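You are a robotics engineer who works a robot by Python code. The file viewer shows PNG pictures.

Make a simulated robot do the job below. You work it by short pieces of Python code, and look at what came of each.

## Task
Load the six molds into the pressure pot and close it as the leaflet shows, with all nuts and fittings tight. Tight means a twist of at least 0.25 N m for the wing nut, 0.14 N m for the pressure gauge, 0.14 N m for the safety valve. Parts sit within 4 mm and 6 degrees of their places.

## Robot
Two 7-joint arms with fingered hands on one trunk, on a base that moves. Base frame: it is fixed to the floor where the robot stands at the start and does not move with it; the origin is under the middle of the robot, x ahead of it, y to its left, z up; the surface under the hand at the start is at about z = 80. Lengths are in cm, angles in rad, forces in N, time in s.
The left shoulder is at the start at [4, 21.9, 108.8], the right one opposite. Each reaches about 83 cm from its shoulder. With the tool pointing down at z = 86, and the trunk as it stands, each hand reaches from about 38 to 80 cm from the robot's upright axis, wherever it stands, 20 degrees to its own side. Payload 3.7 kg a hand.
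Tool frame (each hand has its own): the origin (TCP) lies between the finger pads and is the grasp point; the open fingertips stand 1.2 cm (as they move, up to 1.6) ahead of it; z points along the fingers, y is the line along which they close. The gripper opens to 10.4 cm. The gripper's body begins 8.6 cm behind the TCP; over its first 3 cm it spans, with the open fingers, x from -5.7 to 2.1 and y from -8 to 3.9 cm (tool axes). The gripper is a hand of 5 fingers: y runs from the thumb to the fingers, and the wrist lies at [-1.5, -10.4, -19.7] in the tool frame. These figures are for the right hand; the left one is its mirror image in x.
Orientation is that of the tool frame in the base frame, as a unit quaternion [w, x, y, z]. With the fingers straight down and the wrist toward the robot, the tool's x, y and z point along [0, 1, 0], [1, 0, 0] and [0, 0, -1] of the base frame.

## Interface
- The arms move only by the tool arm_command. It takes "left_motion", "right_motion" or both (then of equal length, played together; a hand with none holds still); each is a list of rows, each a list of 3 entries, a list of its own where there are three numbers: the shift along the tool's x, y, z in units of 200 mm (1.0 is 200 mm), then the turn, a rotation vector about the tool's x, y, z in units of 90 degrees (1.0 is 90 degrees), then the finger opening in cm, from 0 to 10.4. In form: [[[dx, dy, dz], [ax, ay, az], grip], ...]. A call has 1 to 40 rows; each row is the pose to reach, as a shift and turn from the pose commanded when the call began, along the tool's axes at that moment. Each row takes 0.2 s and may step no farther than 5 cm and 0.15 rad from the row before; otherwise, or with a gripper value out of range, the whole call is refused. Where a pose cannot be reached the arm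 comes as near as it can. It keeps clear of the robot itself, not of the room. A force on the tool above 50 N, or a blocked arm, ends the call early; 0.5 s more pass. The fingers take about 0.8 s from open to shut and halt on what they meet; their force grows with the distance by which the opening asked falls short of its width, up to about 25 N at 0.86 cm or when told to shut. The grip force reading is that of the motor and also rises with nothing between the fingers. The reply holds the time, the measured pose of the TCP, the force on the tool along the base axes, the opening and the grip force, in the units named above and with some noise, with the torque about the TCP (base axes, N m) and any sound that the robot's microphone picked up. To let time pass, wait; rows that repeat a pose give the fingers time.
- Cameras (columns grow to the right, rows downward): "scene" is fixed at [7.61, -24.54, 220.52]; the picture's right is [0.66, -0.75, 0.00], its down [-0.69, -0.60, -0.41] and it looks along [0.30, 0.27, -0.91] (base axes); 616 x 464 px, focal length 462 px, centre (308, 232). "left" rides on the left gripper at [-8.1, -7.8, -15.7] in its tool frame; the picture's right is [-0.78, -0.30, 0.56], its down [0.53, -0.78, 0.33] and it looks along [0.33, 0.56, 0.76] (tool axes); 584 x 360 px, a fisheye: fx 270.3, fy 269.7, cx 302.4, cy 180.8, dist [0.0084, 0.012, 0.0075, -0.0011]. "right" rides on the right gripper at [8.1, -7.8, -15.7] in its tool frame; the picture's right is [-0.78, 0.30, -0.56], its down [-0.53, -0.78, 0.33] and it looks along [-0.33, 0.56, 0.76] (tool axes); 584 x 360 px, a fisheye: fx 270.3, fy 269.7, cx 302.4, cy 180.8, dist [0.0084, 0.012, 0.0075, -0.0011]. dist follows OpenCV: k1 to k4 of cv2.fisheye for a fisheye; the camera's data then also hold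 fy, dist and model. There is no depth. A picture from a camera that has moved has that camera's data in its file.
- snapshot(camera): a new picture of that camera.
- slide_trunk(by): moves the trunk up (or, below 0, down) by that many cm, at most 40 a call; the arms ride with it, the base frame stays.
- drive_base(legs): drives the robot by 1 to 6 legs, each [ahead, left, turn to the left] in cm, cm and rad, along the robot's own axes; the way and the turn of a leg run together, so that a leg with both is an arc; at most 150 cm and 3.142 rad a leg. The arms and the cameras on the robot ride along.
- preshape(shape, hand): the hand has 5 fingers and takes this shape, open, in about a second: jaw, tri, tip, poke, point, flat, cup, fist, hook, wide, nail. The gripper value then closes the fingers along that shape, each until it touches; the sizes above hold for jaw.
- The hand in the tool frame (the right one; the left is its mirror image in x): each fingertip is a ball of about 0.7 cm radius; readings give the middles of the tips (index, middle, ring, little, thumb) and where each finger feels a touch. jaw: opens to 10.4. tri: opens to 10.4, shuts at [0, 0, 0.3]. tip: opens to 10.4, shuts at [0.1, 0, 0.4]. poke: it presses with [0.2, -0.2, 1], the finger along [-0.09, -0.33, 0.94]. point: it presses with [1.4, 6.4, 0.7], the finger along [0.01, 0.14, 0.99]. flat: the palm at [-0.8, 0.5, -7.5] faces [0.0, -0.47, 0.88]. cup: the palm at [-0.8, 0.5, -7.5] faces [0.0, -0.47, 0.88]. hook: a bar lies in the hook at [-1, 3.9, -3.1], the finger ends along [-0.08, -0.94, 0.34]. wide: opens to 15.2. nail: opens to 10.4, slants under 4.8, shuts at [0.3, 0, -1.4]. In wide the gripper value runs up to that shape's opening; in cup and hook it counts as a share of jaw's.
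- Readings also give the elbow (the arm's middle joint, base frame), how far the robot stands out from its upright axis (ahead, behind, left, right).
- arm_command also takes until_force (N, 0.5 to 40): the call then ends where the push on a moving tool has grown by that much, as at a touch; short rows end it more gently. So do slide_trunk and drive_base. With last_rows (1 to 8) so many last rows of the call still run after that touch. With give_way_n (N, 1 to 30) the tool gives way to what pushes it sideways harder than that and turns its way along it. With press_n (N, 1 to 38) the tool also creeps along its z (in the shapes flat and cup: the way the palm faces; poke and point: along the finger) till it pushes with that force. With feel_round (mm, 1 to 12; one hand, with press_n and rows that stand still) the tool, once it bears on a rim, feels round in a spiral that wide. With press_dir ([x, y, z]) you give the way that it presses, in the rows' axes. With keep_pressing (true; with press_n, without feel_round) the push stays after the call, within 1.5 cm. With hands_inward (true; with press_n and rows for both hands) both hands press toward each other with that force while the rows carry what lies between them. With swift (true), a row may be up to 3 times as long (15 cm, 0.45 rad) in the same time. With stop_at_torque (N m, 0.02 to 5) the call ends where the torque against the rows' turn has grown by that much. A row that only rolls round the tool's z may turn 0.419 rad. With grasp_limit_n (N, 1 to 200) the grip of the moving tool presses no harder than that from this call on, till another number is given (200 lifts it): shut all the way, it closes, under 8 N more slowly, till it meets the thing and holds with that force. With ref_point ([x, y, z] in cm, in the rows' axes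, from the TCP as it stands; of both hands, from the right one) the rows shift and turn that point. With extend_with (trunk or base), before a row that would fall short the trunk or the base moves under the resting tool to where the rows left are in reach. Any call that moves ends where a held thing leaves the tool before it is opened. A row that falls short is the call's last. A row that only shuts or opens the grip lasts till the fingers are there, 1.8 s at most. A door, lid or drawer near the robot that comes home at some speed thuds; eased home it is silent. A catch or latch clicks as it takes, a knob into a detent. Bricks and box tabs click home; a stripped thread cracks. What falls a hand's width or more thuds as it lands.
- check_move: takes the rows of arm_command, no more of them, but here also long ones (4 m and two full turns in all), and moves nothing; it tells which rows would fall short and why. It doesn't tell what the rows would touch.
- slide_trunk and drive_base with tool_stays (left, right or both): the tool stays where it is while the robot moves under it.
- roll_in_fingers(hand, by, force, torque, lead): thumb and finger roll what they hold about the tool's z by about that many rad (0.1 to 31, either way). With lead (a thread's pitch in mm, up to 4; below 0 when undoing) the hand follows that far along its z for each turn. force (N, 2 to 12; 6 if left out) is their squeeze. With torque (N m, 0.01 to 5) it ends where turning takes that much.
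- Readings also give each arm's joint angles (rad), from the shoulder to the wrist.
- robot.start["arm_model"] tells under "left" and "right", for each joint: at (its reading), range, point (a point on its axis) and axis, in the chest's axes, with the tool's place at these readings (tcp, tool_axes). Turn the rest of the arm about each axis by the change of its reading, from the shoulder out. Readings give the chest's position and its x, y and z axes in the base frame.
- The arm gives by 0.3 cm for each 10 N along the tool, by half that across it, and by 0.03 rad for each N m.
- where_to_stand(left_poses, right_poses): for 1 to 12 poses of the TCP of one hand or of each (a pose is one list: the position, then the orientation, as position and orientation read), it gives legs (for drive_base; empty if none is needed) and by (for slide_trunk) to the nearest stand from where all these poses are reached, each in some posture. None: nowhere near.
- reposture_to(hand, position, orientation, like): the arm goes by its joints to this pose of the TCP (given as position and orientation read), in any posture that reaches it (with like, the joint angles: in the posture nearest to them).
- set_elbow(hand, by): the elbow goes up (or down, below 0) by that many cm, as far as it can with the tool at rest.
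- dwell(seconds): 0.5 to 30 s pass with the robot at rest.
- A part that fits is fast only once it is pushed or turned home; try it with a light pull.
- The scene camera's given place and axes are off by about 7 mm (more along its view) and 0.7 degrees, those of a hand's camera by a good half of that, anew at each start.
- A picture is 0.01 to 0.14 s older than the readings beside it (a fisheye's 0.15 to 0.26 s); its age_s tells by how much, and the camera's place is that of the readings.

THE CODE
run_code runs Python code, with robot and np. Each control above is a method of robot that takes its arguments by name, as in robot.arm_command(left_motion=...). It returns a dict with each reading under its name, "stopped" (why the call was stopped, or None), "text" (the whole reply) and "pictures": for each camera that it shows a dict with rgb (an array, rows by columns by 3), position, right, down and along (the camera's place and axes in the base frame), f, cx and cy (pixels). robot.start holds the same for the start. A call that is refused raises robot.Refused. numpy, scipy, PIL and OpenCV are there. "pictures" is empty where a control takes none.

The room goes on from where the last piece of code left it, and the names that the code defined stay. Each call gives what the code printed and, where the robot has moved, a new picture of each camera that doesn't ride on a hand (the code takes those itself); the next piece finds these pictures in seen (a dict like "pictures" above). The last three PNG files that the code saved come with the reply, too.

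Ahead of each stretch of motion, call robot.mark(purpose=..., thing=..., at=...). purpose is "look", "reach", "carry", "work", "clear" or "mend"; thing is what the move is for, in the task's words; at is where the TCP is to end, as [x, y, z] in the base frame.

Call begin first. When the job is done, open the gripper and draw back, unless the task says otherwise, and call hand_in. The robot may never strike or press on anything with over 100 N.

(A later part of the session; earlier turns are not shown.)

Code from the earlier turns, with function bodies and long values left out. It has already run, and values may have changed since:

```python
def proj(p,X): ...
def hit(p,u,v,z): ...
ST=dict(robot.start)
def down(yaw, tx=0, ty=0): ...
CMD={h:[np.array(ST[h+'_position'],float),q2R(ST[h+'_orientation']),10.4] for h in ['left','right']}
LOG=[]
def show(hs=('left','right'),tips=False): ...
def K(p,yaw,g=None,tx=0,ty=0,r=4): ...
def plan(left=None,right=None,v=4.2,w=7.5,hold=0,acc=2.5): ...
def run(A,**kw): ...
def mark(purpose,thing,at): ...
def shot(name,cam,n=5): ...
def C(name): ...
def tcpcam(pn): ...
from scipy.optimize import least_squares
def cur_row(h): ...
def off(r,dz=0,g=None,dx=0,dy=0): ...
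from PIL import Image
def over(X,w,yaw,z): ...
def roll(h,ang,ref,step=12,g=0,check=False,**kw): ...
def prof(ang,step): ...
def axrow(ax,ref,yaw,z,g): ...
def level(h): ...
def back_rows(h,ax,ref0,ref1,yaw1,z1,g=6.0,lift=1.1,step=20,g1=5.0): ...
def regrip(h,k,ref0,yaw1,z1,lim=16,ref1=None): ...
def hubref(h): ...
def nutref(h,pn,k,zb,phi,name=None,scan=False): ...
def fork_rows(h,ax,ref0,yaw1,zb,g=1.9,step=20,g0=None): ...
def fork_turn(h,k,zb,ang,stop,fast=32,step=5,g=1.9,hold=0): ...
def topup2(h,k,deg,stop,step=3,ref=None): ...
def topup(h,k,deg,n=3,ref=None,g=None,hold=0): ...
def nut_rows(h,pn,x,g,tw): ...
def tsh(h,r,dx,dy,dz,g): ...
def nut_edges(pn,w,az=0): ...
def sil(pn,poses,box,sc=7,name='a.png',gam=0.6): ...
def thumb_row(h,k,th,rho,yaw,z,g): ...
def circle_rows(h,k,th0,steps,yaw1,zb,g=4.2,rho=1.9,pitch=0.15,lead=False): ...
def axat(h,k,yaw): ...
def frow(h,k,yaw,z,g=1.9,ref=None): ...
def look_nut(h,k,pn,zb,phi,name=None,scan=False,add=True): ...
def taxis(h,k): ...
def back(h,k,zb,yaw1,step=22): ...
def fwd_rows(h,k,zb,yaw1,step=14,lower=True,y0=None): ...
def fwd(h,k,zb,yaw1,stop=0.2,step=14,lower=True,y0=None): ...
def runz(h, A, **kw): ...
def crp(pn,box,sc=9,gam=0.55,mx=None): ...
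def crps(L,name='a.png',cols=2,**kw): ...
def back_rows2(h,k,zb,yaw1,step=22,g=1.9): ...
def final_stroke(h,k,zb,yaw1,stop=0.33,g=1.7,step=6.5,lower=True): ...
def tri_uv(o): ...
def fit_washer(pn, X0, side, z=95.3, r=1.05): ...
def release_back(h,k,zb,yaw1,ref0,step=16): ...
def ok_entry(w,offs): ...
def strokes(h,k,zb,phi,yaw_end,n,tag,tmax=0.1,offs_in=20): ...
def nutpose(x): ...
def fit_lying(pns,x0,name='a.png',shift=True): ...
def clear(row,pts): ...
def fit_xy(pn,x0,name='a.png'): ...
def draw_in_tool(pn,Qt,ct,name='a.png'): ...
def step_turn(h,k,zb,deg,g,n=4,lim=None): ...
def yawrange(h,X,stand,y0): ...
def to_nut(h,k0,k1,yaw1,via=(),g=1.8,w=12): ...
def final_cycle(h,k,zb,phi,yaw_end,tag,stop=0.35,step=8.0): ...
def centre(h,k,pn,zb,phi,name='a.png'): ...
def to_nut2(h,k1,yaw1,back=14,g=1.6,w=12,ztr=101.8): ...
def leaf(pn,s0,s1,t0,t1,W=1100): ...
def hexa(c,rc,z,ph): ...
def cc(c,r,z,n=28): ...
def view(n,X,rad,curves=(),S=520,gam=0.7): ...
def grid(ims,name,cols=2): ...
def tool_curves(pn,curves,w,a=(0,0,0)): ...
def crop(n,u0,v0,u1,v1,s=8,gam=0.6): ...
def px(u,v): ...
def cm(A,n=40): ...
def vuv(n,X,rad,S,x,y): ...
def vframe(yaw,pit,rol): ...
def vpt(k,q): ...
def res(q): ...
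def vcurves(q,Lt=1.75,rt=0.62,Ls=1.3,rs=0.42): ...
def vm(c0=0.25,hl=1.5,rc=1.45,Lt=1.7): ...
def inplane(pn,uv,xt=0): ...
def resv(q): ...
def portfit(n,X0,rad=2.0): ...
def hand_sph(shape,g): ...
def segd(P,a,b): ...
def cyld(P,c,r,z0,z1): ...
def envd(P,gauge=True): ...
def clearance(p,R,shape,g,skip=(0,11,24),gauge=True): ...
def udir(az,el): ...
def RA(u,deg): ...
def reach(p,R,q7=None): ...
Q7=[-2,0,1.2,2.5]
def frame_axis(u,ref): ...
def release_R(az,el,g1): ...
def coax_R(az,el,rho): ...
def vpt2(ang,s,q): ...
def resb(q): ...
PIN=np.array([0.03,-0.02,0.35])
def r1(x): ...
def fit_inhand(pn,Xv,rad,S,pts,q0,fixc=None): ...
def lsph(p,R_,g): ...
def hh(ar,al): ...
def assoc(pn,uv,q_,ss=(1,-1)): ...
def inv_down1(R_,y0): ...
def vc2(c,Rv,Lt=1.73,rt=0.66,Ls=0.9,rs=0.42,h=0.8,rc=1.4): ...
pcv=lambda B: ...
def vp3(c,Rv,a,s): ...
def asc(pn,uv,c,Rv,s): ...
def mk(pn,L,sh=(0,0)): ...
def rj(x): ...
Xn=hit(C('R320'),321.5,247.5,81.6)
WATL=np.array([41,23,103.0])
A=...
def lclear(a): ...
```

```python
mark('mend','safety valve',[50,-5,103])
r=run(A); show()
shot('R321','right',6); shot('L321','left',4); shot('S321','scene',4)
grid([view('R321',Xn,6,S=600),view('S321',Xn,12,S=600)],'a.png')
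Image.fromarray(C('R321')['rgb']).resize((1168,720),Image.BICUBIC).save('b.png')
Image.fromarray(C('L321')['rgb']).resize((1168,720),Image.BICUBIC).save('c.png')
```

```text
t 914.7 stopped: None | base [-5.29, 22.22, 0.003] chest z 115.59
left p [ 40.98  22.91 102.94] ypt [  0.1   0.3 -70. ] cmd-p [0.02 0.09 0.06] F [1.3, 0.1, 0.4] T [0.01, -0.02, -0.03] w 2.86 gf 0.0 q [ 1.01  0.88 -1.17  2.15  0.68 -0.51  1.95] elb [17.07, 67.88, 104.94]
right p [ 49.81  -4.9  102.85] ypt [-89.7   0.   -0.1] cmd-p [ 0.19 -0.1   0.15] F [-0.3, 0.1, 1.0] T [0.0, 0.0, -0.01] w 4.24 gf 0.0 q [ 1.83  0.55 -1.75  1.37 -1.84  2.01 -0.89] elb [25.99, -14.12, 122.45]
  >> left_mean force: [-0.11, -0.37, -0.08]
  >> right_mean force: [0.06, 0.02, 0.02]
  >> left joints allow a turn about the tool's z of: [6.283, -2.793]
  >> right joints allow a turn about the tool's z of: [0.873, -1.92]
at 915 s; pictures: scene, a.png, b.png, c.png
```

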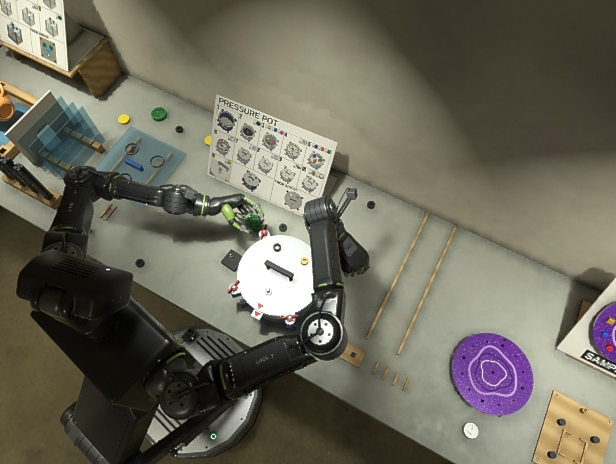

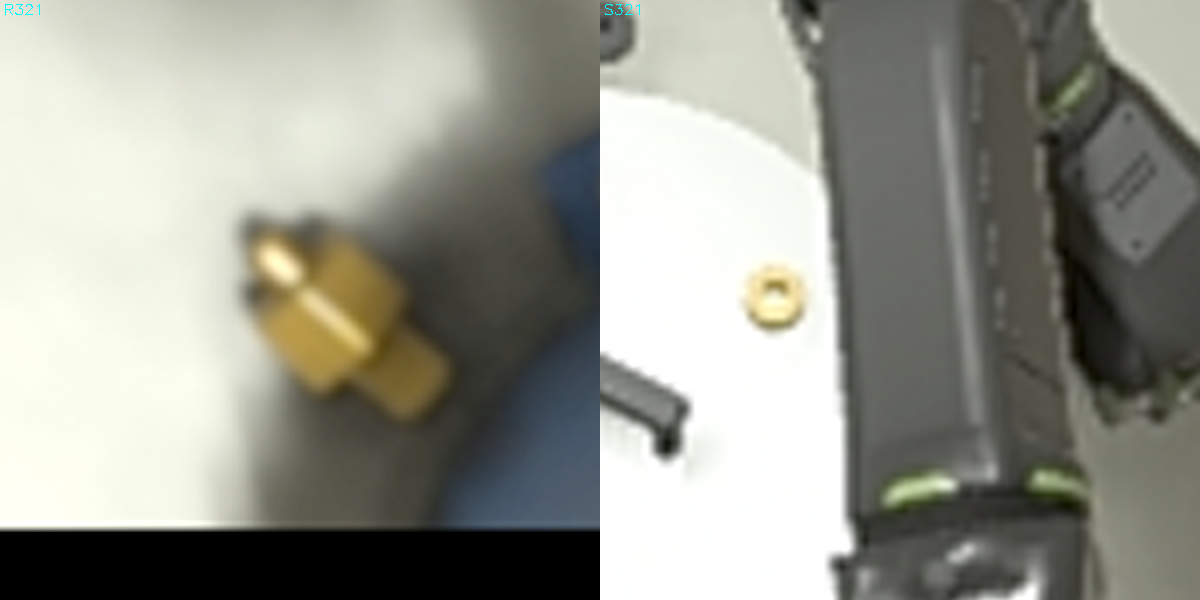

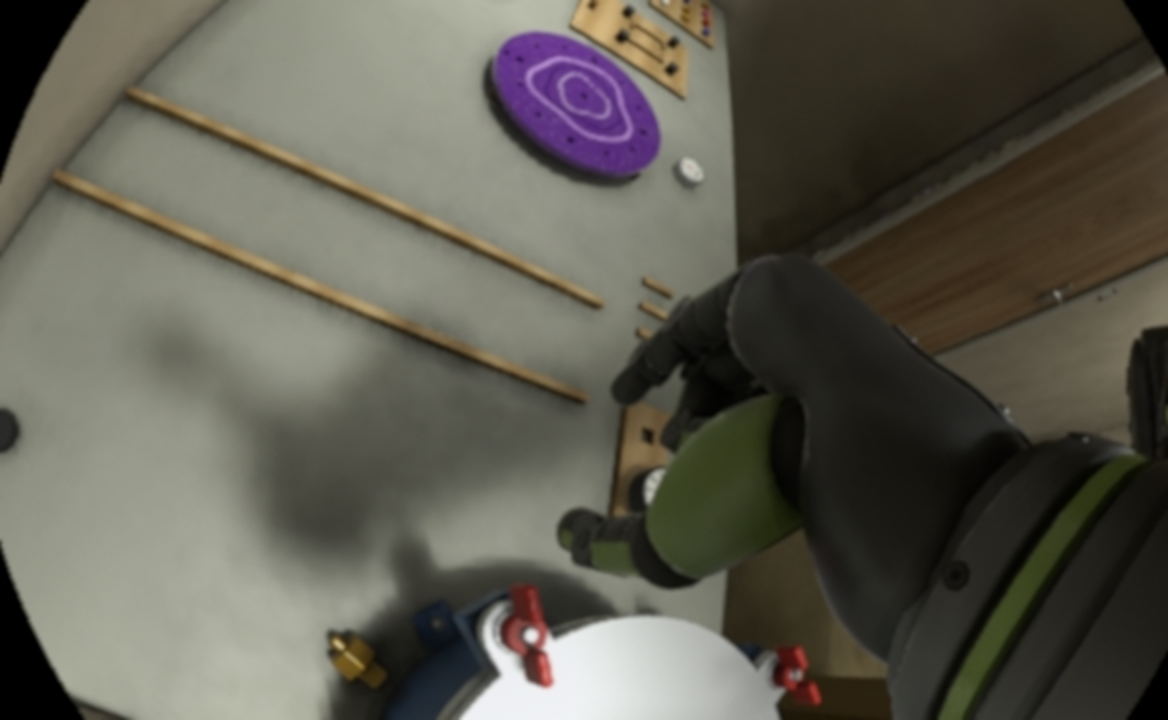

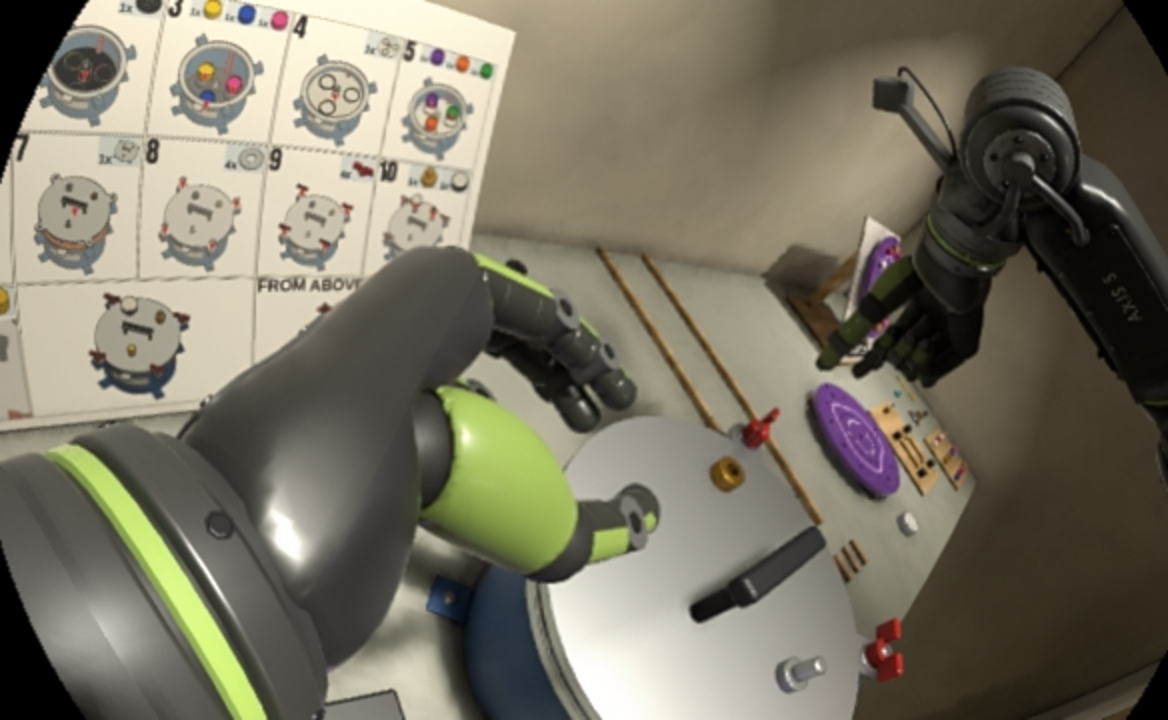

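```python
p=C('R321'); hv_=lambda x_,y_,z:hit(p,*vuv('R321',Xn,6,600,x_,y_),z)
top_=hv_(425,392,80.7); stem_=hv_(268,245,82.3); cen_=hv_(333,312,81.65); print(top_,cen_,stem_)
az=np.degrees(np.arctan2(*(top_-stem_)[1::-1])); print(az,np.linalg.norm(cen_[:2]-[36.5,9.9]))
print('wall',[round(np.linalg.norm(hv_(*v,80.1)[:2]-[36.5,9.9]),2) for v in [(440,510),(480,410),(560,330)]],'foot',[hit(p,*uv,80.6).round(1) for uv in [(208,305),(222,300),(210,323)]])
V0=cen_.copy(); u0=udir(az,-23)
for base in (az-90,az+90):
  for lean in (-30,-25,-20,-15,-10):
    out=[]
    for gam in (-12,0,12):
        R_=RA(u0,gam)@down(base,0,-lean if base==az-90 else lean); p_=V0-R_@PIN; c=clearance(p_,R_,'tip',4.2); rr=reach(p_,R_,Q7); out.append((gam,float(c[0]),c[1],c[2],None if rr is None else (float(rr[0]),rr[1][[3,5,6]].tolist())))
    print(round(base),lean,out)
```

```text
[48.24  7.91 80.7 ] [50.67  7.08 81.65] [52.38  6.38 82.3 ]
159.7785714077007 14.452923923374334
wall [np.float64(10.4), np.float64(10.62), np.float64(10.42)] foot [array([47.8,  2.3, 80.6]), array([46.2,  0.8, 80.6]), array([46.5,  4.5, 80.6])]
70 -30 [(-12, 1.1, 'bench', 11, None), (0, -0.07, 'FR', 22, None), (12, 1.09, 'bench', 0, (0.1, [0.13, 1.51, 2.1]))]
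70 -25 [(-12, 1.1, 'bench', 11, (0.1, [0.13, 1.56, 1.67])), (0, -0.16, 'FR', 22, (0.44, [0.48, 1.37, 2.0])), (12, 1.09, 'bench', 0, (0.52, [0.55, 1.28, 2.2]))]
70 -20 [(-12, 1.1, 'bench', 11, (0.55, [0.58, 1.28, 1.75])), (0, 0.19, 'FR', 22, (0.68, [0.71, 1.17, 2.0])), (12, 0.84, 'FR', 22, (0.7, [0.75, 1.2, 2.3]))]
70 -15 [(-12, 0.92, 'lid', 22, (0.76, [0.79, 1.12, 1.76])), (0, 0.59, 'FR', 15, (0.85, [0.88, 1.1, 2.1])), (12, 0.73, 'FR', 22, (0.65, [0.9, 1.1, 2.36]))]
70 -10 [(-12, -0.11, 'lid', 22, (0.92, [0.95, 1.04, 1.85])), (0, -0.36, 'FR', 20, (0.86, [1.02, 0.99, 2.15])), (12, -0.07, 'FR', 20, (0.6, [1.03, 0.94, 2.36]))]
250 -30 [(-12, 0.42, 'FR', 9, None), (0, 0.66, 'pot', 6, None), (12, 0.62, 'pot', 6, None)]
250 -25 [(-12, -0.03, 'FR', 9, None), (0, 0.11, 'pot', 6, None), (12, 0.07, 'pot', 6, None)]
250 -20 [(-12, -0.19, 'FR', 9, (0.16, [0.19, 1.79, -1.16])), (0, -0.43, 'pot', 6, None), (12, -0.46, 'pot', 6, None)]
250 -15 [(-12, -0.76, 'lid', 16, (0.34, [0.59, 1.67, -0.9])), (0, -0.95, 'pot', 6, None), (12, -0.98, 'pot', 6, None)]
250 -10 [(-12, -1.74, 'lid', 16, (0.4, [0.78, 1.6, -0.75])), (0, -1.44, 'pot', 6, (0.2, [0.28, 1.81, -0.88])), (12, -1.47, 'pot', 6, None)]
at 915 s; pictures: none, as the robot has not moved
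```

```python
def clear_all(p,R,shape,g,n=3):
    S=hand_sph(shape,g); P=p+S[:,:3]@R.T; o=[]
    for k,d in envd(P).items():
        d=d-S[:,3]; i=d.argmin(); o.append((round(float(d[i]),1),k,int(i)))
    return sorted(o)[:n]
for lean,gam in ((-20,-12),(-22,-12),(-20,-15),(-20,-10)):
    Rp=RA(u0,gam)@down(az-90,0,-lean); pp=V0-Rp@PIN; print(lean,gam,clear_all(pp,Rp,'tip',4.2,4),clear_all(pp-[0,0,.45],Rp,'tip',4.2,3),reach(pp,Rp,Q7),(pp+Rp@[8.1,-7.8,-15.7]).round(1))
Rp=RA(u0,-12)@down(az-90,0,21); pp=V0-Rp@PIN; ypt=inv_down1(Rp,-290); print(ypt)
hv=pp+[0.4,-0.3,3.3]
A=plan(right=[K((44,-7,103),-170,4.4,r=4),K((47,-4,103),-240,4.4,-4,6,r=4),K(hv+[1,-0.5,13],-285,4.4,ypt[1],ypt[2]*0.8,r=4),K(hv,ypt[0],4.4,ypt[1],ypt[2])],v=4,w=11,hold=2)
print(len(A['right']),cm(A)[:300]); print([clear_all(a[:3],down(*a[3:6]),'tip',a[6],1)[0] for a in A['right']]); print([hh(a,cur_row('left')) for a in A['right']])
```

```text
-20 -12 [(0.3, 'bench', 11), (1.5, 'FR', 22), (2.0, 'lid', 22), (2.6, 'pot', 11)] [(-0.1, 'bench', 11), (1.4, 'FR', 22), (1.8, 'lid', 22)] (np.float64(0.55), array([ 1.33,  0.43, -1.82,  0.58, -0.45,  1.28,  1.75])) [45.6 -3.  97.7]
-22 -12 [(0.3, 'bench', 11), (1.3, 'FR', 22), (2.5, 'lid', 22), (2.6, 'pot', 11)] [(-0.1, 'bench', 11), (1.2, 'FR', 22), (2.2, 'lid', 22)] (np.float64(0.44), array([ 1.27,  0.38, -1.61,  0.47, -0.63,  1.39,  1.78])) [46.2 -3.2 97.7]
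-20 -15 [(0.2, 'bench', 11), (2.1, 'FR', 22), (2.3, 'lid', 22), (2.6, 'pot', 11)] [(-0.3, 'bench', 11), (2.1, 'FR', 22), (2.1, 'lid', 22)] (np.float64(0.49), array([ 1.25,  0.42, -1.59,  0.53, -0.61,  1.36,  1.73])) [45.5 -3.8 97.1]
-20 -10 [(0.4, 'bench', 11), (1.1, 'FR', 22), (1.9, 'lid', 22), (2.5, 'pot', 11)] [(-0.1, 'bench', 11), (0.9, 'FR', 22), (1.6, 'lid', 22)] (np.float64(0.58), array([ 1.34,  0.44, -1.83,  0.62, -0.47,  1.26,  1.79])) [45.6 -2.4 98. ]
[-283.47  -11.27   20.28]
26 every row is in reach
right fingertips at the last pose, as now bent (base frame): [[51.5, 9.8, 85.2], [52.9, 5.0, 89.1], [54.5, 4.2, 89.2], [55.9, 3.7, 89.4], [50.1, 4.0, 84.2]]
[(5.1, 'FR', 11), (5.2, 'FR', 11), (5.3, 'FR', 11), (5.5, 'FR', 11), (5.8, 'FR', 11), (6.1, 'FR', 11), (6.6, 'FR', 11), (7.2, 'FR', 11), (7.7, 'FR', 11), (7.7, 'FR', 11), (7.7, 'FR', 11), (7.6, 'lid', 0), (7.1, 'FR', 0), (6.3, 'FR', 0), (5.6, 'FR', 0), (4.1, 'FR', 0), (3.1, 'FR', 0), (1.9, 'FR', 11), (1.9, 'FR', 11), (1.7, 'FR', 12), (1.5, 'FR', 12), (1.6, 'FR', 14), (1.7, 'FR', 15), (1.7, 'FR', 15), (1.7, 'FR', 15), (1.7, 'FR', 15)]
[20.4, 20.6, 21.1, 21.7, 22.4, 23.1, 23.7, 23.9, 23.8, 22.8, 22.1, 21.6, 21.4, 21.5, 21.3, 19.9, 17.7, 16.0, 15.0, 14.9, 15.7, 17.0, 17.9, 18.2, 18.2, 18.2]
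at 915 s; pictures: scene
```

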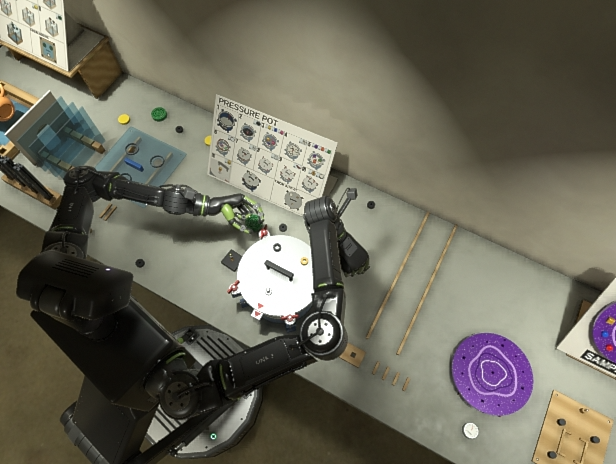

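```python
def los(cam,X):
    P=np.linspace(cam,X,60)[3:-3]; D=envd(P); rad=np.array([10.7,-7.9]); rad/=np.linalg.norm(rad); d=P[:,:2]-[47.2,2.0]
    q_=np.c_[np.abs(d@rad+0.3)-1.9,np.abs(d@[rad[1],-rad[0]])-1.5,np.abs(P[:,2]-93.5)-2.0]; lug=np.linalg.norm(np.maximum(q_,0),axis=1)+np.minimum(q_.max(1),0)
    return round(float(min(D['FR'].min(),D['lid'].min(),lug.min())),1)
for lean in (-20,-24,-27):
  for gam in (-16,-12,-8,8,12,16):
    Rp=RA(u0,gam)@down(az-90,0,-lean); pp=V0-Rp@PIN; cam=pp+Rp@[8.1,-7.8,-15.7]; rr=reach(pp,Rp,Q7)
    print(lean,gam,clear_all(pp,Rp,'tip',4.2,3),None if rr is None else rr[1][3],cam.round(1),'los',los(cam,V0),'hover',los(cam+[1.2,-0.4,3.3],V0))
```

```text
-20 -16 [(0.1, 'bench', 11), (2.2, 'FR', 17), (2.4, 'lid', 22)] 0.51 [45.5 -4.1 96.9] los 0.1 hover 0.1
-20 -12 [(0.3, 'bench', 11), (1.5, 'FR', 22), (2.0, 'lid', 22)] 0.58 [45.6 -3.  97.7] los -0.5 hover -0.2
-20 -8 [(0.5, 'bench', 11), (0.8, 'FR', 22), (1.8, 'lid', 22)] 0.64 [45.7 -1.8 98.3] los -0.9 hover -0.5
-20 8 [(0.4, 'FR', 22), (0.5, 'bench', 0), (2.2, 'pot', 11)] 0.75 [ 46.5   2.9 100.3] los 0.2 hover 0.9
-20 12 [(0.3, 'bench', 0), (0.8, 'FR', 22), (2.1, 'pot', 11)] 0.75 [ 46.9   4.2 100.6] los 0.3 hover 1.3
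-20 16 [(0.1, 'bench', 0), (1.5, 'FR', 22), (2.0, 'pot', 11)] 0.75 [ 47.2   5.4 100.9] los 0.2 hover 1.2
-24 -16 [(0.1, 'bench', 11), (2.1, 'FR', 22), (2.6, 'pot', 11)] None [46.7 -4.4 97. ] los 0.5 hover 0.7
-24 -12 [(0.3, 'bench', 11), (1.2, 'FR', 22), (2.6, 'pot', 11)] 0.28 [46.8 -3.3 97.8] los 0.0 hover 0.3
-24 -8 [(0.4, 'FR', 22), (0.5, 'bench', 11), (2.5, 'pot', 11)] 0.41 [46.9 -2.2 98.4] los -0.3 hover 0.0
-24 8 [(0.5, 'bench', 0), (0.6, 'FR', 22), (2.2, 'pot', 11)] 0.59 [ 47.7   2.5 100.4] los 0.2 hover 1.2
-24 12 [(0.3, 'bench', 0), (1.2, 'FR', 22), (2.1, 'pot', 11)] 0.6 [ 48.    3.7 100.7] los 1.1 hover 1.9
-24 16 [(0.1, 'bench', 0), (1.8, 'FR', 22), (2.0, 'pot', 11)] 0.6 [ 48.4   4.9 101. ] los 1.1 hover 2.0
-27 -16 [(0.1, 'bench', 11), (2.2, 'FR', 22), (2.6, 'pot', 11)] None [47.6 -4.6 97.1] los 1.0 hover 1.1
-27 -12 [(0.3, 'bench', 11), (1.2, 'FR', 22), (2.6, 'pot', 11)] None [47.7 -3.6 97.8] los 0.6 hover 0.8
-27 -8 [(0.4, 'FR', 22), (0.5, 'bench', 11), (2.5, 'pot', 11)] None [47.8 -2.5 98.5] los 0.2 hover 0.5
-27 8 [(0.5, 'bench', 0), (0.8, 'FR', 22), (2.2, 'pot', 11)] 0.42 [ 48.6   2.1 100.5] los 0.5 hover 1.6
-27 12 [(0.3, 'bench', 0), (1.4, 'FR', 22), (2.1, 'pot', 11)] 0.44 [ 48.9   3.3 100.8] los 1.3 hover 2.2
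-27 16 [(0.1, 'bench', 0), (2.0, 'pot', 11), (2.1, 'FR', 22)] 0.45 [ 49.2   4.5 101. ] los 1.7 hover 2.5
at 915 s; pictures: none, as the robot has not moved
```

```python
Rp=RA(u0,12.5)@down(az-90,0,24); pp=V0-Rp@PIN; ypt=inv_down1(Rp,-290); print(ypt)
hv=pp+[0.8,-0.1,3.3]
A=plan(right=[K((44,-7,103),-170,4.4,r=4),K((48,-2,103),-245,4.4,4,6,r=4),K(hv+[2.5,1,15],ypt[0]+6,4.4,ypt[1],ypt[2]*0.55,r=3),K(hv+[2,1,7],ypt[0],4.4,ypt[1],ypt[2]*0.8,r=3),K(hv,ypt[0],4.4,ypt[1],ypt[2])],v=3.2,w=10,hold=2)
t=cm(A); print(len(A['right']),t[:300]); cl=[clear_all(a[:3],down(*a[3:6]),'tip',a[6],1)[0] for a in A['right']]; print(cl); print([hh(a,cur_row('left')) for a in A['right']])
if 'every row' in t and min(cl)[0]>1.9:
    mark('mend','safety valve',pp)
    r=run(A,swift=True); show('right',True)
    shot('R322','right',6)
    grid([view('R322',V0,4,S=600,gam=0.6),view('R322',V0,4,vcurves(np.r_[V0,az,23,30,1.6,1.4],1.75,0.66,0.9,0.42),S=600,gam=0.6)],'a.png'); Image.fromarray(C('R322')['rgb']).resize((1168,720),Image.BICUBIC).save('b.png')
```

```text
[-297.57   11.82   23.18]
30 every row is in reach
right fingertips at the last pose, as now bent (base frame): [[52.3, 9.7, 84.0], [53.8, 6.3, 89.1], [55.3, 5.3, 89.3], [56.7, 4.7, 89.4], [50.0, 4.4, 85.4]]
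[(5.1, 'FR', 11), (5.2, 'FR', 11), (5.3, 'FR', 11), (5.4, 'FR', 11), (5.7, 'FR', 11), (6.0, 'FR', 11), (6.4, 'FR', 11), (6.9, 'FR', 11), (7.4, 'FR', 11), (7.6, 'FR', 11), (7.5, 'FR', 11), (7.4, 'FR', 11), (7.2, 'FR', 11), (6.3, 'FR', 0), (5.5, 'FR', 0), (4.8, 'FR', 0), (4.3, 'FR', 0), (3.7, 'FR', 0), (4.3, 'FR', 0), (4.3, 'FR', 11), (5.0, 'FR', 11), (5.2, 'FR', 11), (4.2, 'FR', 11), (3.6, 'lid', 11), (3.1, 'FR', 12), (2.6, 'FR', 12), (2.4, 'FR', 14), (2.4, 'FR', 14), (2.4, 'FR', 14), (2.4, 'FR', 14)]
[20.4, 20.5, 21.0, 21.5, 22.2, 22.9, 23.4, 23.9, 23.9, 23.5, 22.3, 21.4, 20.7, 20.2, 20.0, 19.7, 19.2, 17.3, 15.6, 14.4, 14.0, 14.2, 14.9, 15.6, 16.2, 16.2, 16.3, 16.4, 16.4, 16.4]
t 920.8 stopped: None | base [-5.29, 22.22, 0.003] chest z 115.22
right p [51.53  7.09 84.99] ypt [-297.3   12.1   23.2] cmd-p [ 0.13 -0.11  0.26] F [-0.2, -0.6, -0.5] T [0.02, -0.02, 0.03] w 4.24 gf 0.0 q [ 1.55  0.33 -2.13  0.64 -0.5   1.25  2.22] elb [29.0, -7.7, 113.75]
  tips [[-0.01, 2.94, 0.45], [-0.8, -0.44, -4.64], [-2.37, -0.82, -5.45], [-3.71, -0.82, -6.16], [-0.02, -2.98, 0.3]]
  >> left_mean force: [0.44, -0.2, 0.16]
  >> right_mean force: [0.29, 0.03, -0.21]
  >> right joints allow a turn about the tool's z of: [0.524, -0.175]
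at 921 s; pictures: scene, a.png, b.png
```

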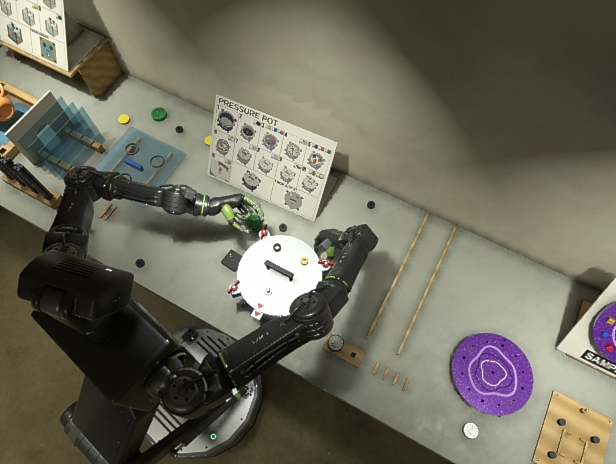

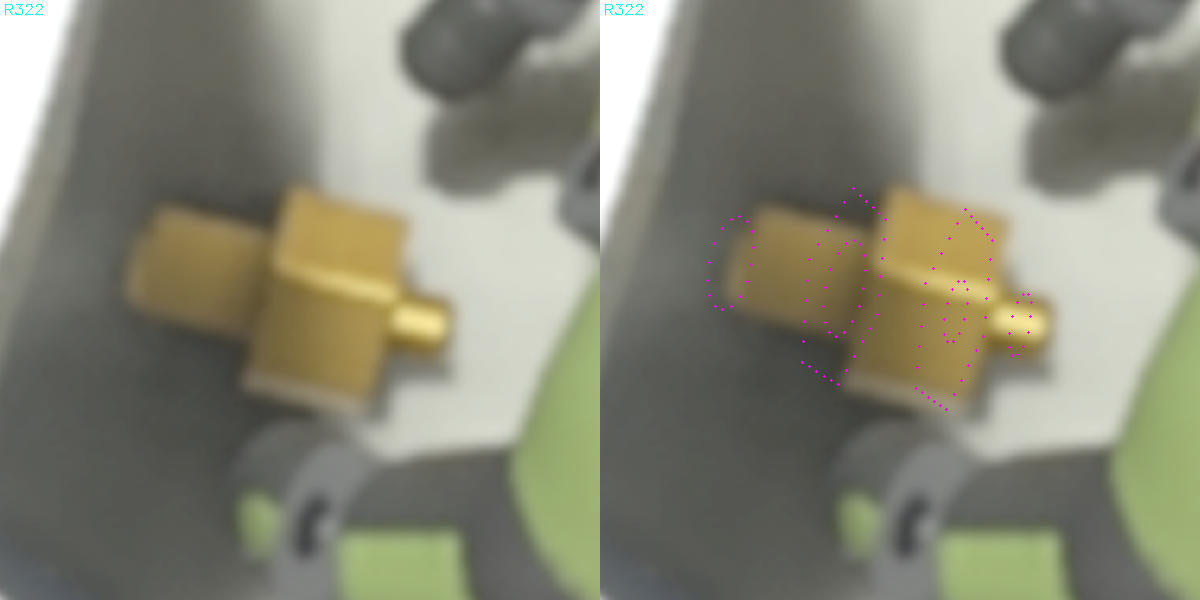

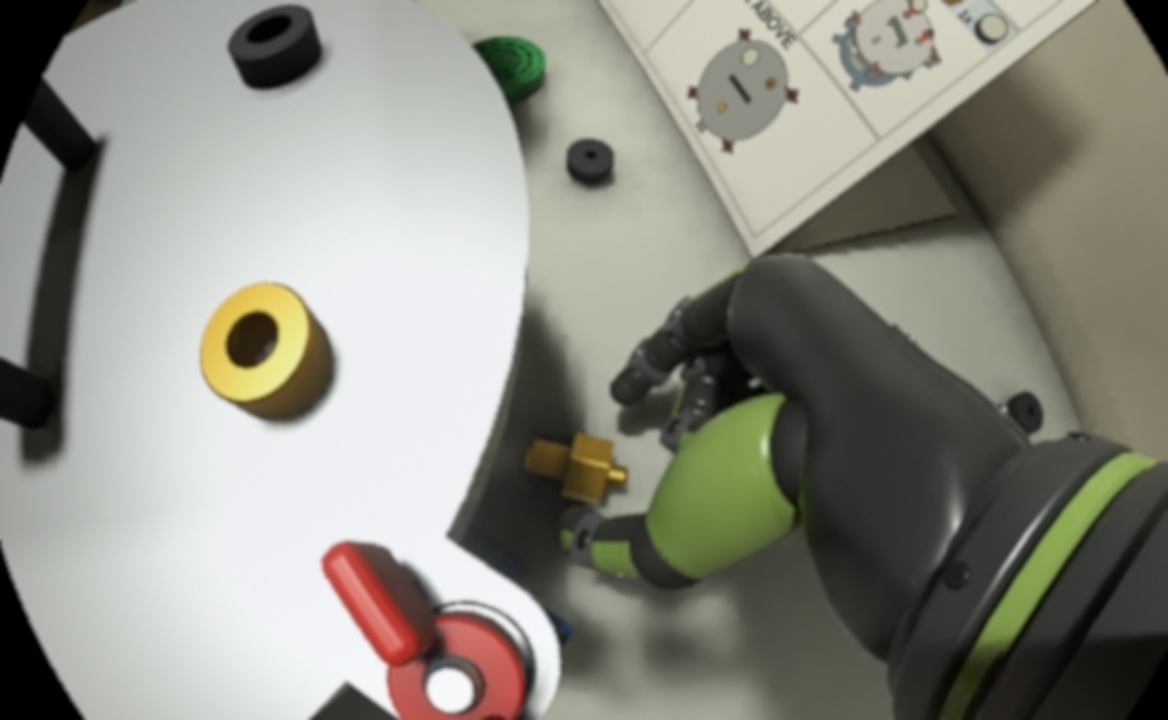

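```python
OC=[('R322',vuv('R322',V0,4,600,*v),a,s) for v,a,s in [((243,378),0,1),((273,266),60,1),((293,183),120,1),((366,408),0,-1),((398,298),60,-1),((411,215),120,-1)]]
OC1=[('R321',vuv('R321',Xn,6,600,*v),a,s) for v,a,s in [((410,300),0,1),((372,352),60,1),((322,397),120,1),((345,235),0,-1),((303,290),60,-1),((255,325),120,-1)]]
def rc_(x):
    q_=np.r_[x[:6],1.6,1.4]; Rv=vframe(*x[3:6]); out=[]
    for n,uv,a,s in OC: out+=list(proj(C(n),vpt2(a,s,q_))-np.array(uv))
    for n,uv,a,s in OC1: out+=list(0.6*(proj(C(n),vpt2(a,s,q_)+np.r_[x[6:8],0])-np.array(uv)))
    out+=list(proj(C('R322'),x[:3]+Rv@[2.53,0,0])-np.array(vuv('R322',V0,4,600,135,258)))
    out+=list(proj(C('R322'),x[:3]+Rv@[-1.68,0,0])-np.array(vuv('R322',V0,4,600,452,326)))
    return np.r_[out,x[6:8]/0.2,(x[2]-80.05-1.43*np.cos(np.radians(x[4]))-0.8*abs(np.sin(np.radians(x[4]))))/0.05]
so=least_squares(rc_,[*V0,az,5,30,0,0]); xc=so.x; print(xc.round(2),so.fun.round(1)); qc=np.r_[xc[:6],1.6,1.4]
grid([view('R322',V0,4,vcurves(qc,1.75,0.66,0.9,0.42),S=600,gam=0.6),view('R321',Xn,6,[c+np.r_[xc[6:8],0] for c in vcurves(qc,1.75,0.66,0.9,0.42)],S=600,gam=0.6)],'a.png')
p=C('R322'); pts=[(101,178),(108,155),(132,142),(152,160),(150,185),(125,201)]; pb=[(113,170),(126,156),(139,168),(126,183)]
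for nm,pt in (('od',pts),('bore',pb)):
    H_=np.array([hit(p,u,v,96.3) for u,v in pt]); so=least_squares(lambda c:np.linalg.norm(H_[:,:2]-c[:2],axis=1)-c[2],[43.9,7.2,0.8]); print(nm,so.x)
```

```text
[ 51.03   7.06  81.52 162.23   1.27  28.47  -0.19   0.03] [ 0.7 -1.4 -0.3  0.7 -0.4  1.2  0.4 -1.6 -0.5  0.3 -0.4  0.6 -0.5 -0.5 -0.1 -0.3 -0.1 -0.7 -0.4  0.2  0.1  0.   0.   0.6  1.  -0.3 -0.8  0.5 -1.   0.1  0.4]
od [43.87  7.06  1.08]
bore [43.84  7.11  0.52]
at 921 s; pictures: a.png
```

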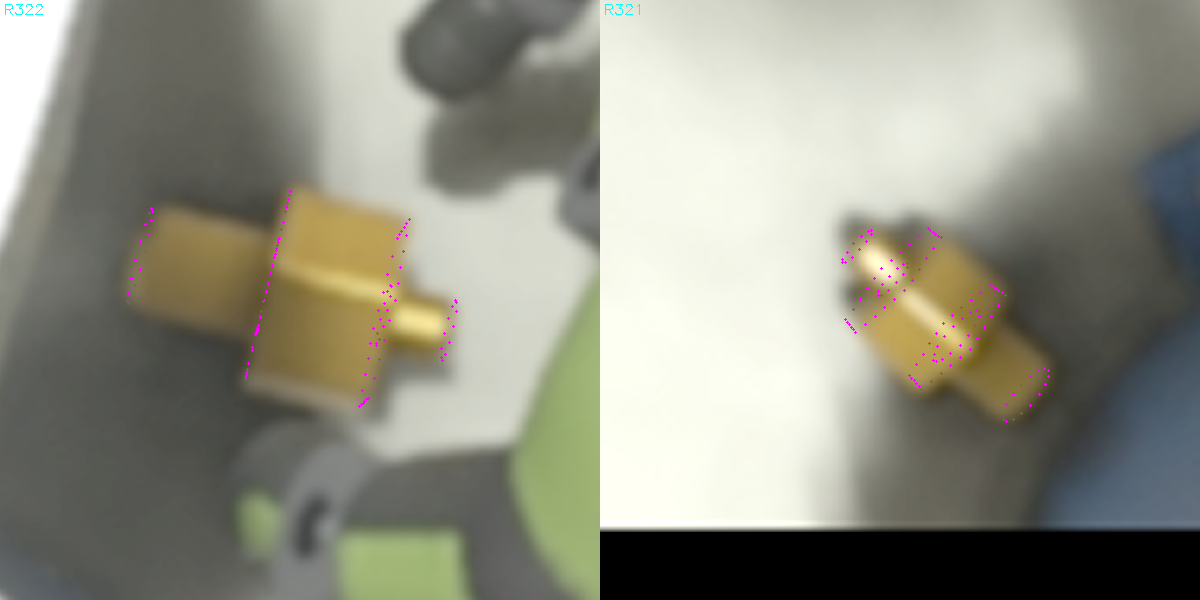

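```python
V0=np.array([51.03,7.06,81.48]); az=162.2; u0=udir(az,0)
Rp=RA(u0,11)@down(az-90,0,23); pp=V0-Rp@PIN; ypt=inv_down1(Rp,-290); print(ypt,pp,clear_all(pp,Rp,'tip',4.3,4),reach(pp,Rp,Q7))
P,Rm=tcpcam('R322'); offR=CMD['right'][0]-P; print(offR)
A=plan(right=[K(pp+offR*0.6+[0.3,0,2.2],ypt[0],4.3,ypt[1],ypt[2],r=1),K(pp+offR*0.6+[0,0,0.45],ypt[0],4.3,ypt[1],ypt[2])],v=1.2,w=3,hold=1); print(cm(A)[:50])
r=run(A); show('right')
r0=cur_row('right'); A=np.array([off(r0,-0.1*(i+1)) for i in range(9)])
r=run({'right':A},until_force=1.5); show('right',True)
def pinch_check(n,Vc,qq,u):
    shot(n,'right',8); P,Rm=tcpcam(n); T_=P+np.array(ST['right_fingertips'])[[0,4]]@Rm.T; m=T_.mean(0); w_=np.cross(Rm[:,1],u)
    print(P,'tips',T_.round(2).tolist(),'mid-centre: axial, pinch, across',round((m-Vc)@u,2),round((m-Vc)@Rm[:,1],2),round((m-Vc)@w_,2),w_.round(2))
    grid([view(n,Vc,4,S=600,gam=0.6),view(n,Vc,4,vcurves(np.r_[Vc,qq[3:]],1.75,0.66,0.9,0.42)+[np.linspace(T_[0],T_[1],25)],S=600,gam=0.6)],'a.png')
pinch_check('R323',V0,qc,u0)
```

```text
[-290.04   11.3    22.71] [51.21  7.08 81.78] [(0.1, 'bench', 0), (1.2, 'FR', 22), (2.8, 'pot', 11), (3.3, 'lid', 22)] (np.float64(0.3), array([ 1.35,  0.21, -1.75,  0.34, -0.85,  1.43,  2.06]))
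[ 0.28 -0.14  0.26]
every row is in reach
right fingertips at the last
t 923.3 stopped: None | base [-5.29, 22.22, 0.003] chest z 115.22
right p [50.99  6.97 82.21] ypt [-289.8   11.5   22.7] cmd-p [0.39 0.03 0.18] F [-0.1, 0.5, -0.8] T [-0.02, 0.0, 0.01] w 4.18 gf 0.1 q [ 1.46  0.25 -2.11  0.47 -0.51  1.35  2.05] elb [29.64, -5.17, 110.89]
  >> right joints allow a turn about the tool's z of: [0.698, 0.0]
t 925.0 stopped: stopped in row 6 (right hand): the force on the tool changed by as much as was asked; the commanded pose now lies on the row's line, as far along as the tool got | base [-5.29, 22.22, 0.003] chest z 115.22
right p [50.97  7.09 81.85] ypt [-289.7   11.6   22.7] cmd-p [0. 0. 0.] F [-0.5, 0.4, 0.2] T [0.01, 0.0, 0.03] w 4.48 gf 0.1 q [ 1.44  0.24 -2.11  0.44 -0.51  1.36  2.04] elb [29.59, -4.78, 110.31]
  tips [[0.02, 2.82, 0.28], [-0.8, -0.44, -4.64], [-2.37, -0.82, -5.45], [-3.71, -0.82, -6.16], [-0.03, -2.98, 0.26]]
  >> right joints allow a turn about the tool's z of: [0.698, 0.0]
  >> stopped in row 6 (right hand): the force on the tool changed by as much as was asked; the commanded pose now lies on the row's line, as far along as the tool got
[51.11  7.12 81.66] tips [[51.8, 9.75, 80.87], [50.15, 4.31, 81.99]] mid-centre: axial, pinch, across 0.04 -0.04 -0.05 [0.06 0.18 0.98]
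at 925 s; pictures: scene, a.png
```

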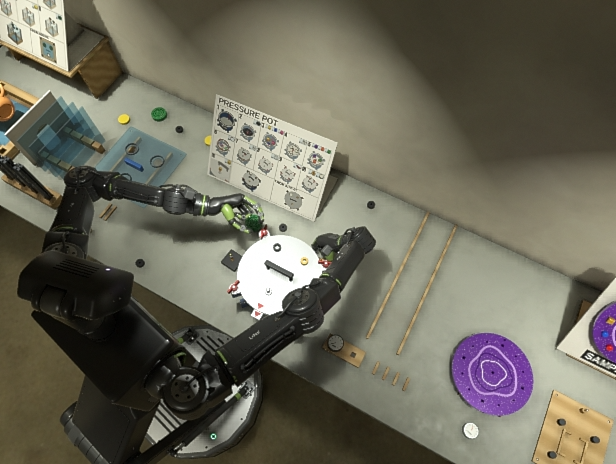

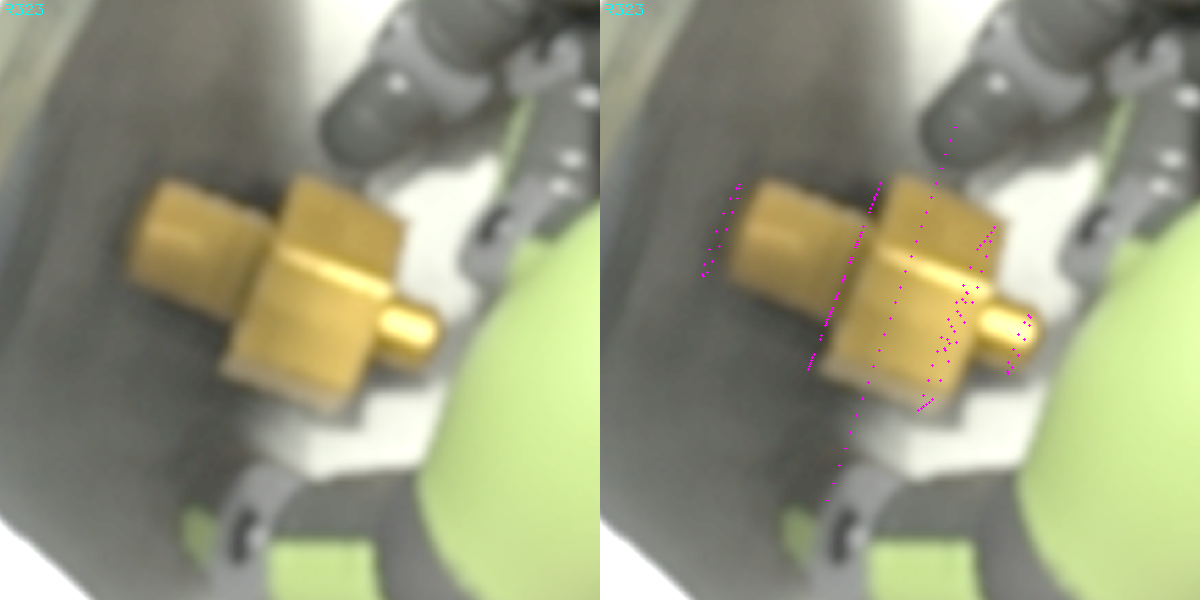

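```python
r0=cur_row('right')
A=np.array([off(r0,0.03,0)]*3)
r=run({'right':A},grasp_limit_n=4.5); show('right',True)
if 2.0<ST['right_grip_width']<3.2:
    r0=cur_row('right'); A=np.array([off(r0,0.2),off(r0,0.6,dx=0.05),off(r0,1.0,dx=0.1),off(r0,1.3,dx=0.2),off(r0,1.3,dx=0.2)])
    r=run({'right':A}); show('right',True)
shot('R324','right',3); P,Rm=tcpcam('R324')
Xc=P+Rm@PIN; qn=np.r_[Xc,qc[3:]]
grid([view('R324',Xc,4,S=600,gam=0.7),view('R324',Xc,4,vcurves(qn,1.75,0.66,0.9,0.42),S=600,gam=0.7)],'a.png')
print(Rm.T@u0)
```

```text
t 926.9 stopped: None | base [-5.29, 22.22, 0.003] chest z 115.22
right p [51.15  7.13 81.81] ypt [-289.7   11.6   22.7] cmd-p [-0.18 -0.04  0.07] F [-0.3, -0.4, 0.1] T [-0.02, -0.02, -0.02] w 2.52 gf 4.2 q [ 1.44  0.24 -2.11  0.44 -0.51  1.36  2.04] elb [29.54, -4.89, 110.27]
  tips [[0.06, 1.85, 0.37], [-0.82, -0.4, -5.53], [-2.52, -0.62, -6.16], [-3.63, -0.73, -6.8], [0.01, -2.01, 0.26]]
  >> left_mean force: [-0.2, 0.16, -0.07]
  >> right_mean force: [0.26, 0.0, 0.06]
  >> right_touch: [[-0.03, 1.43, 0.33], -, -, -, [-0.03, -1.35, 0.29]]
  >> right joints allow a turn about the tool's z of: [0.698, 0.0]
t 928.0 stopped: None | base [-5.29, 22.22, 0.003] chest z 115.22
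right p [51.25  7.07 83.18] ypt [-289.7   11.5   22.8] cmd-p [-0.08  0.02 -0.  ] F [0.8, 0.9, -1.1] T [0.01, -0.02, 0.01] w 2.52 gf 4.2 q [ 1.47  0.25 -2.11  0.47 -0.52  1.37  2.05] elb [29.82, -5.44, 111.06]
  tips [[0.06, 1.85, 0.37], [-0.89, -0.33, -5.63], [-2.52, -0.54, -6.25], [-3.67, -0.62, -6.88], [0.01, -2.01, 0.26]]
  >> right_touch: [[-0.02, 1.38, 0.43], -, -, -, [0.02, -1.42, 0.22]]
  >> right joints allow a turn about the tool's z of: [0.698, 0.0]
[0.92 0.01 0.39]
at 928 s; pictures: scene, a.png
```

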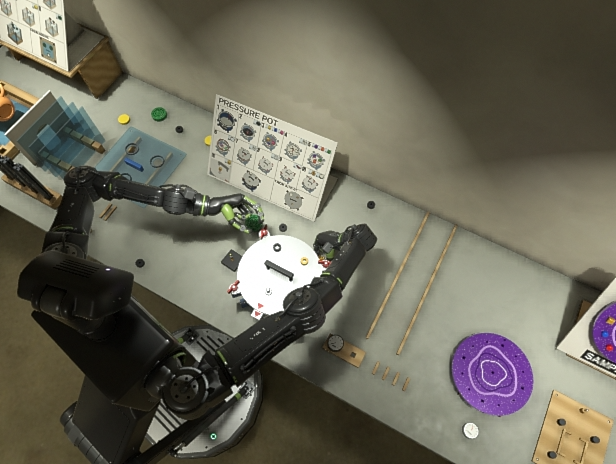

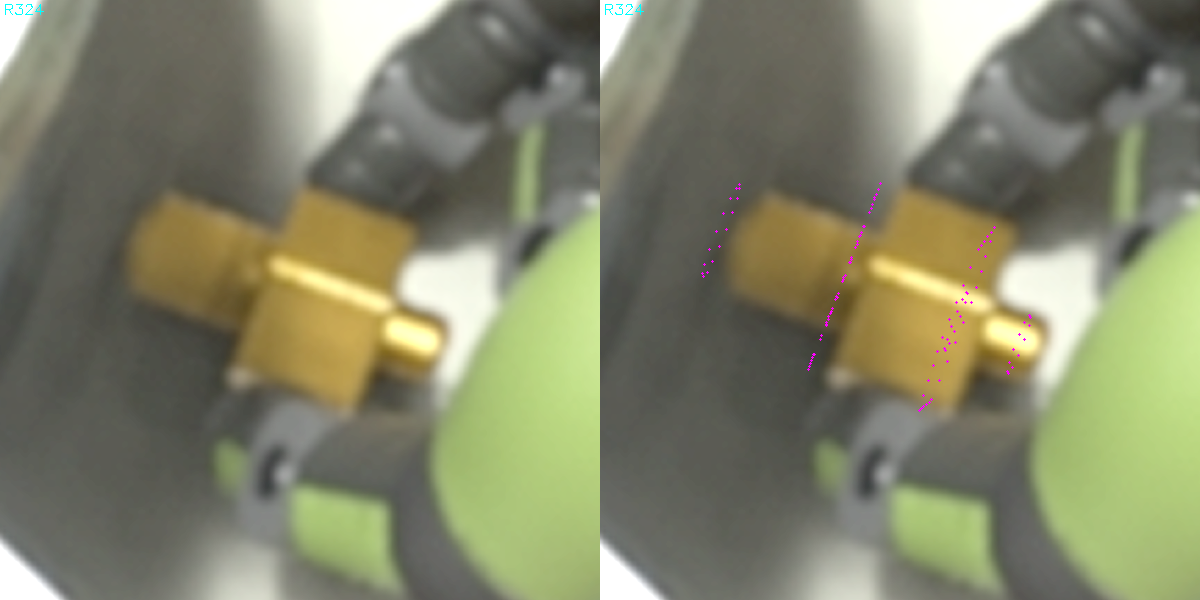

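```python
VT_u=np.array([0.92,0.0,0.39]); VT_u/=np.linalg.norm(VT_u); VT_c=np.array([0,-0.03,0.35])-0.28*VT_u; Rv_R=Rm.T@vframe(*qc[3:6])
HO=np.array([40,4,105.8]); RH=down(0,0,85); uH=RH@VT_u; cH=HO+RH@VT_c
def Lframe(u,ref=(0,-1,0)):
    y=frame_axis(u,np.array(ref,float)); return np.c_[np.cross(y,-u),y,-u]
RL=Lframe(uH); yL=inv_down1(RL,-90); preL=cH+uH*5.2; print(uH,yL)
r0=cur_row('right')
AR=plan(right=[K(r0[:3]+[1.6,0.4,4],r0[3],0,r0[4],r0[5],r=2),K((54.3,8.3,92),-288,0,10,19,r=3),K((53.5,7,101.5),-280,0,8,10,r=3),K((46,-4,104),-220,0,2,3,r=4),K((43,-7,104),-150,0,r=4),K((43,-7,104.5),-60,0,0,15,r=8),K(HO+[1,-4,0],-8,0,0,70,r=4),K(HO,0,0,0,85)],v=3,w=10,hold=2)['right']
AL=plan(left=[K((41,22,110),-45,4.0,10,-45,r=5),K(preL+uH*5,yL[0],4.2,yL[1],yL[2],r=3),K(preL,yL[0],4.2,yL[1],yL[2])],v=2.5,w=8,hold=1)['left']
AL=np.r_[np.repeat(cur_row('left')[None],len(AR)-len(AL),0),AL]; A={'right':AR,'left':AL}
def vclear(a):
    R_=down(*a[3:6]); P_=a[:3]+np.array([VT_c,VT_c+2*VT_u,VT_c-1.3*VT_u])@R_.T; return round(float(min((d-[1.65,0.8,0.5]).min() for k,d in envd(P_).items() if k!='bench')),1)
print(len(AR),cm(A)[:300]); print([clear_all(a[:3],down(*a[3:6]),'tip',2.6,1)[0][0] for a in AR]); print([vclear(a) for a in AR]); print([hh(a,b) for a,b in zip(AR,AL)]); print([lclear(a) for a in AL][-20:])
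print('final',[hh(AR[-1],np.r_[cH+uH*0.55,yL,g]) for g in (4.2,3.8,3.4,2.4)])
```

```text
[0.   0.47 0.88] [-90.   -27.97   0.  ]
42 every row is in reach
left fingertips at the last pose, as now bent (base frame): [[39.0, 4.5, 110.8], [40.8, 4.5, 110.8], [42.4, 9.8, 114.6], [43.5, 10.2, 115.2], [39.9, 8.5, 108.7]]
right fingertips at the last pose, as now bent (base frame): [[41.9, 4.3, 105.7], [39.7, -1.7, 105.3], [39.5, -2.6, 
[2.2, 3.3, 4.0, 4.5, 4.5, 4.7, 5.4, 5.8, 5.1, 4.7, 4.3, 4.9, 6.2, 7.3, 7.7, 7.8, 7.9, 8.1, 8.2, 8.4, 8.5, 8.5, 8.5, 8.6, 8.7, 8.9, 9.0, 9.0, 9.1, 9.0, 8.9, 8.9, 9.0, 8.6, 8.1, 7.6, 7.1, 6.1, 5.6, 5.5, 5.5, 5.5]
[1.2, 1.8, 2.7, 3.2, 2.9, 2.9, 4.4, 5.0, 4.0, 3.5, 3.6, 4.1, 5.3, 6.1, 6.5, 6.9, 7.3, 7.7, 8.2, 8.5, 8.6, 8.7, 8.7, 8.8, 8.8, 8.9, 9.0, 8.9, 8.7, 8.6, 8.5, 8.4, 8.2, 8.2, 8.2, 7.5, 6.8, 5.5, 4.9, 4.7, 4.7, 4.7]
[16.7, 16.7, 16.8, 15.9, 15.0, 14.2, 13.6, 13.5, 14.0, 15.2, 16.9, 18.5, 19.9, 20.5, 20.8, 21.3, 22.0, 23.0, 23.6, 24.2, 23.8, 22.7, 21.3, 19.7, 18.5, 17.9, 17.9, 17.9, 16.3, 15.3, 15.0, 15.2, 15.6, 14.2, 12.7, 11.3, 10.1, 8.4, 5.8, 4.2, 3.8, 3.8]
[4.6, 5.5, 6.5, 7.5, 8.6, 9.6, 10.6, 11.6, 11.8, 12.0, 11.9, 11.9, 12.1, 12.3, 12.5, 12.2, 10.2, 8.8, 8.4, 8.4]
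final [0.8, 0.8, 0.7, 0.7]
at 928 s; pictures: scene
```

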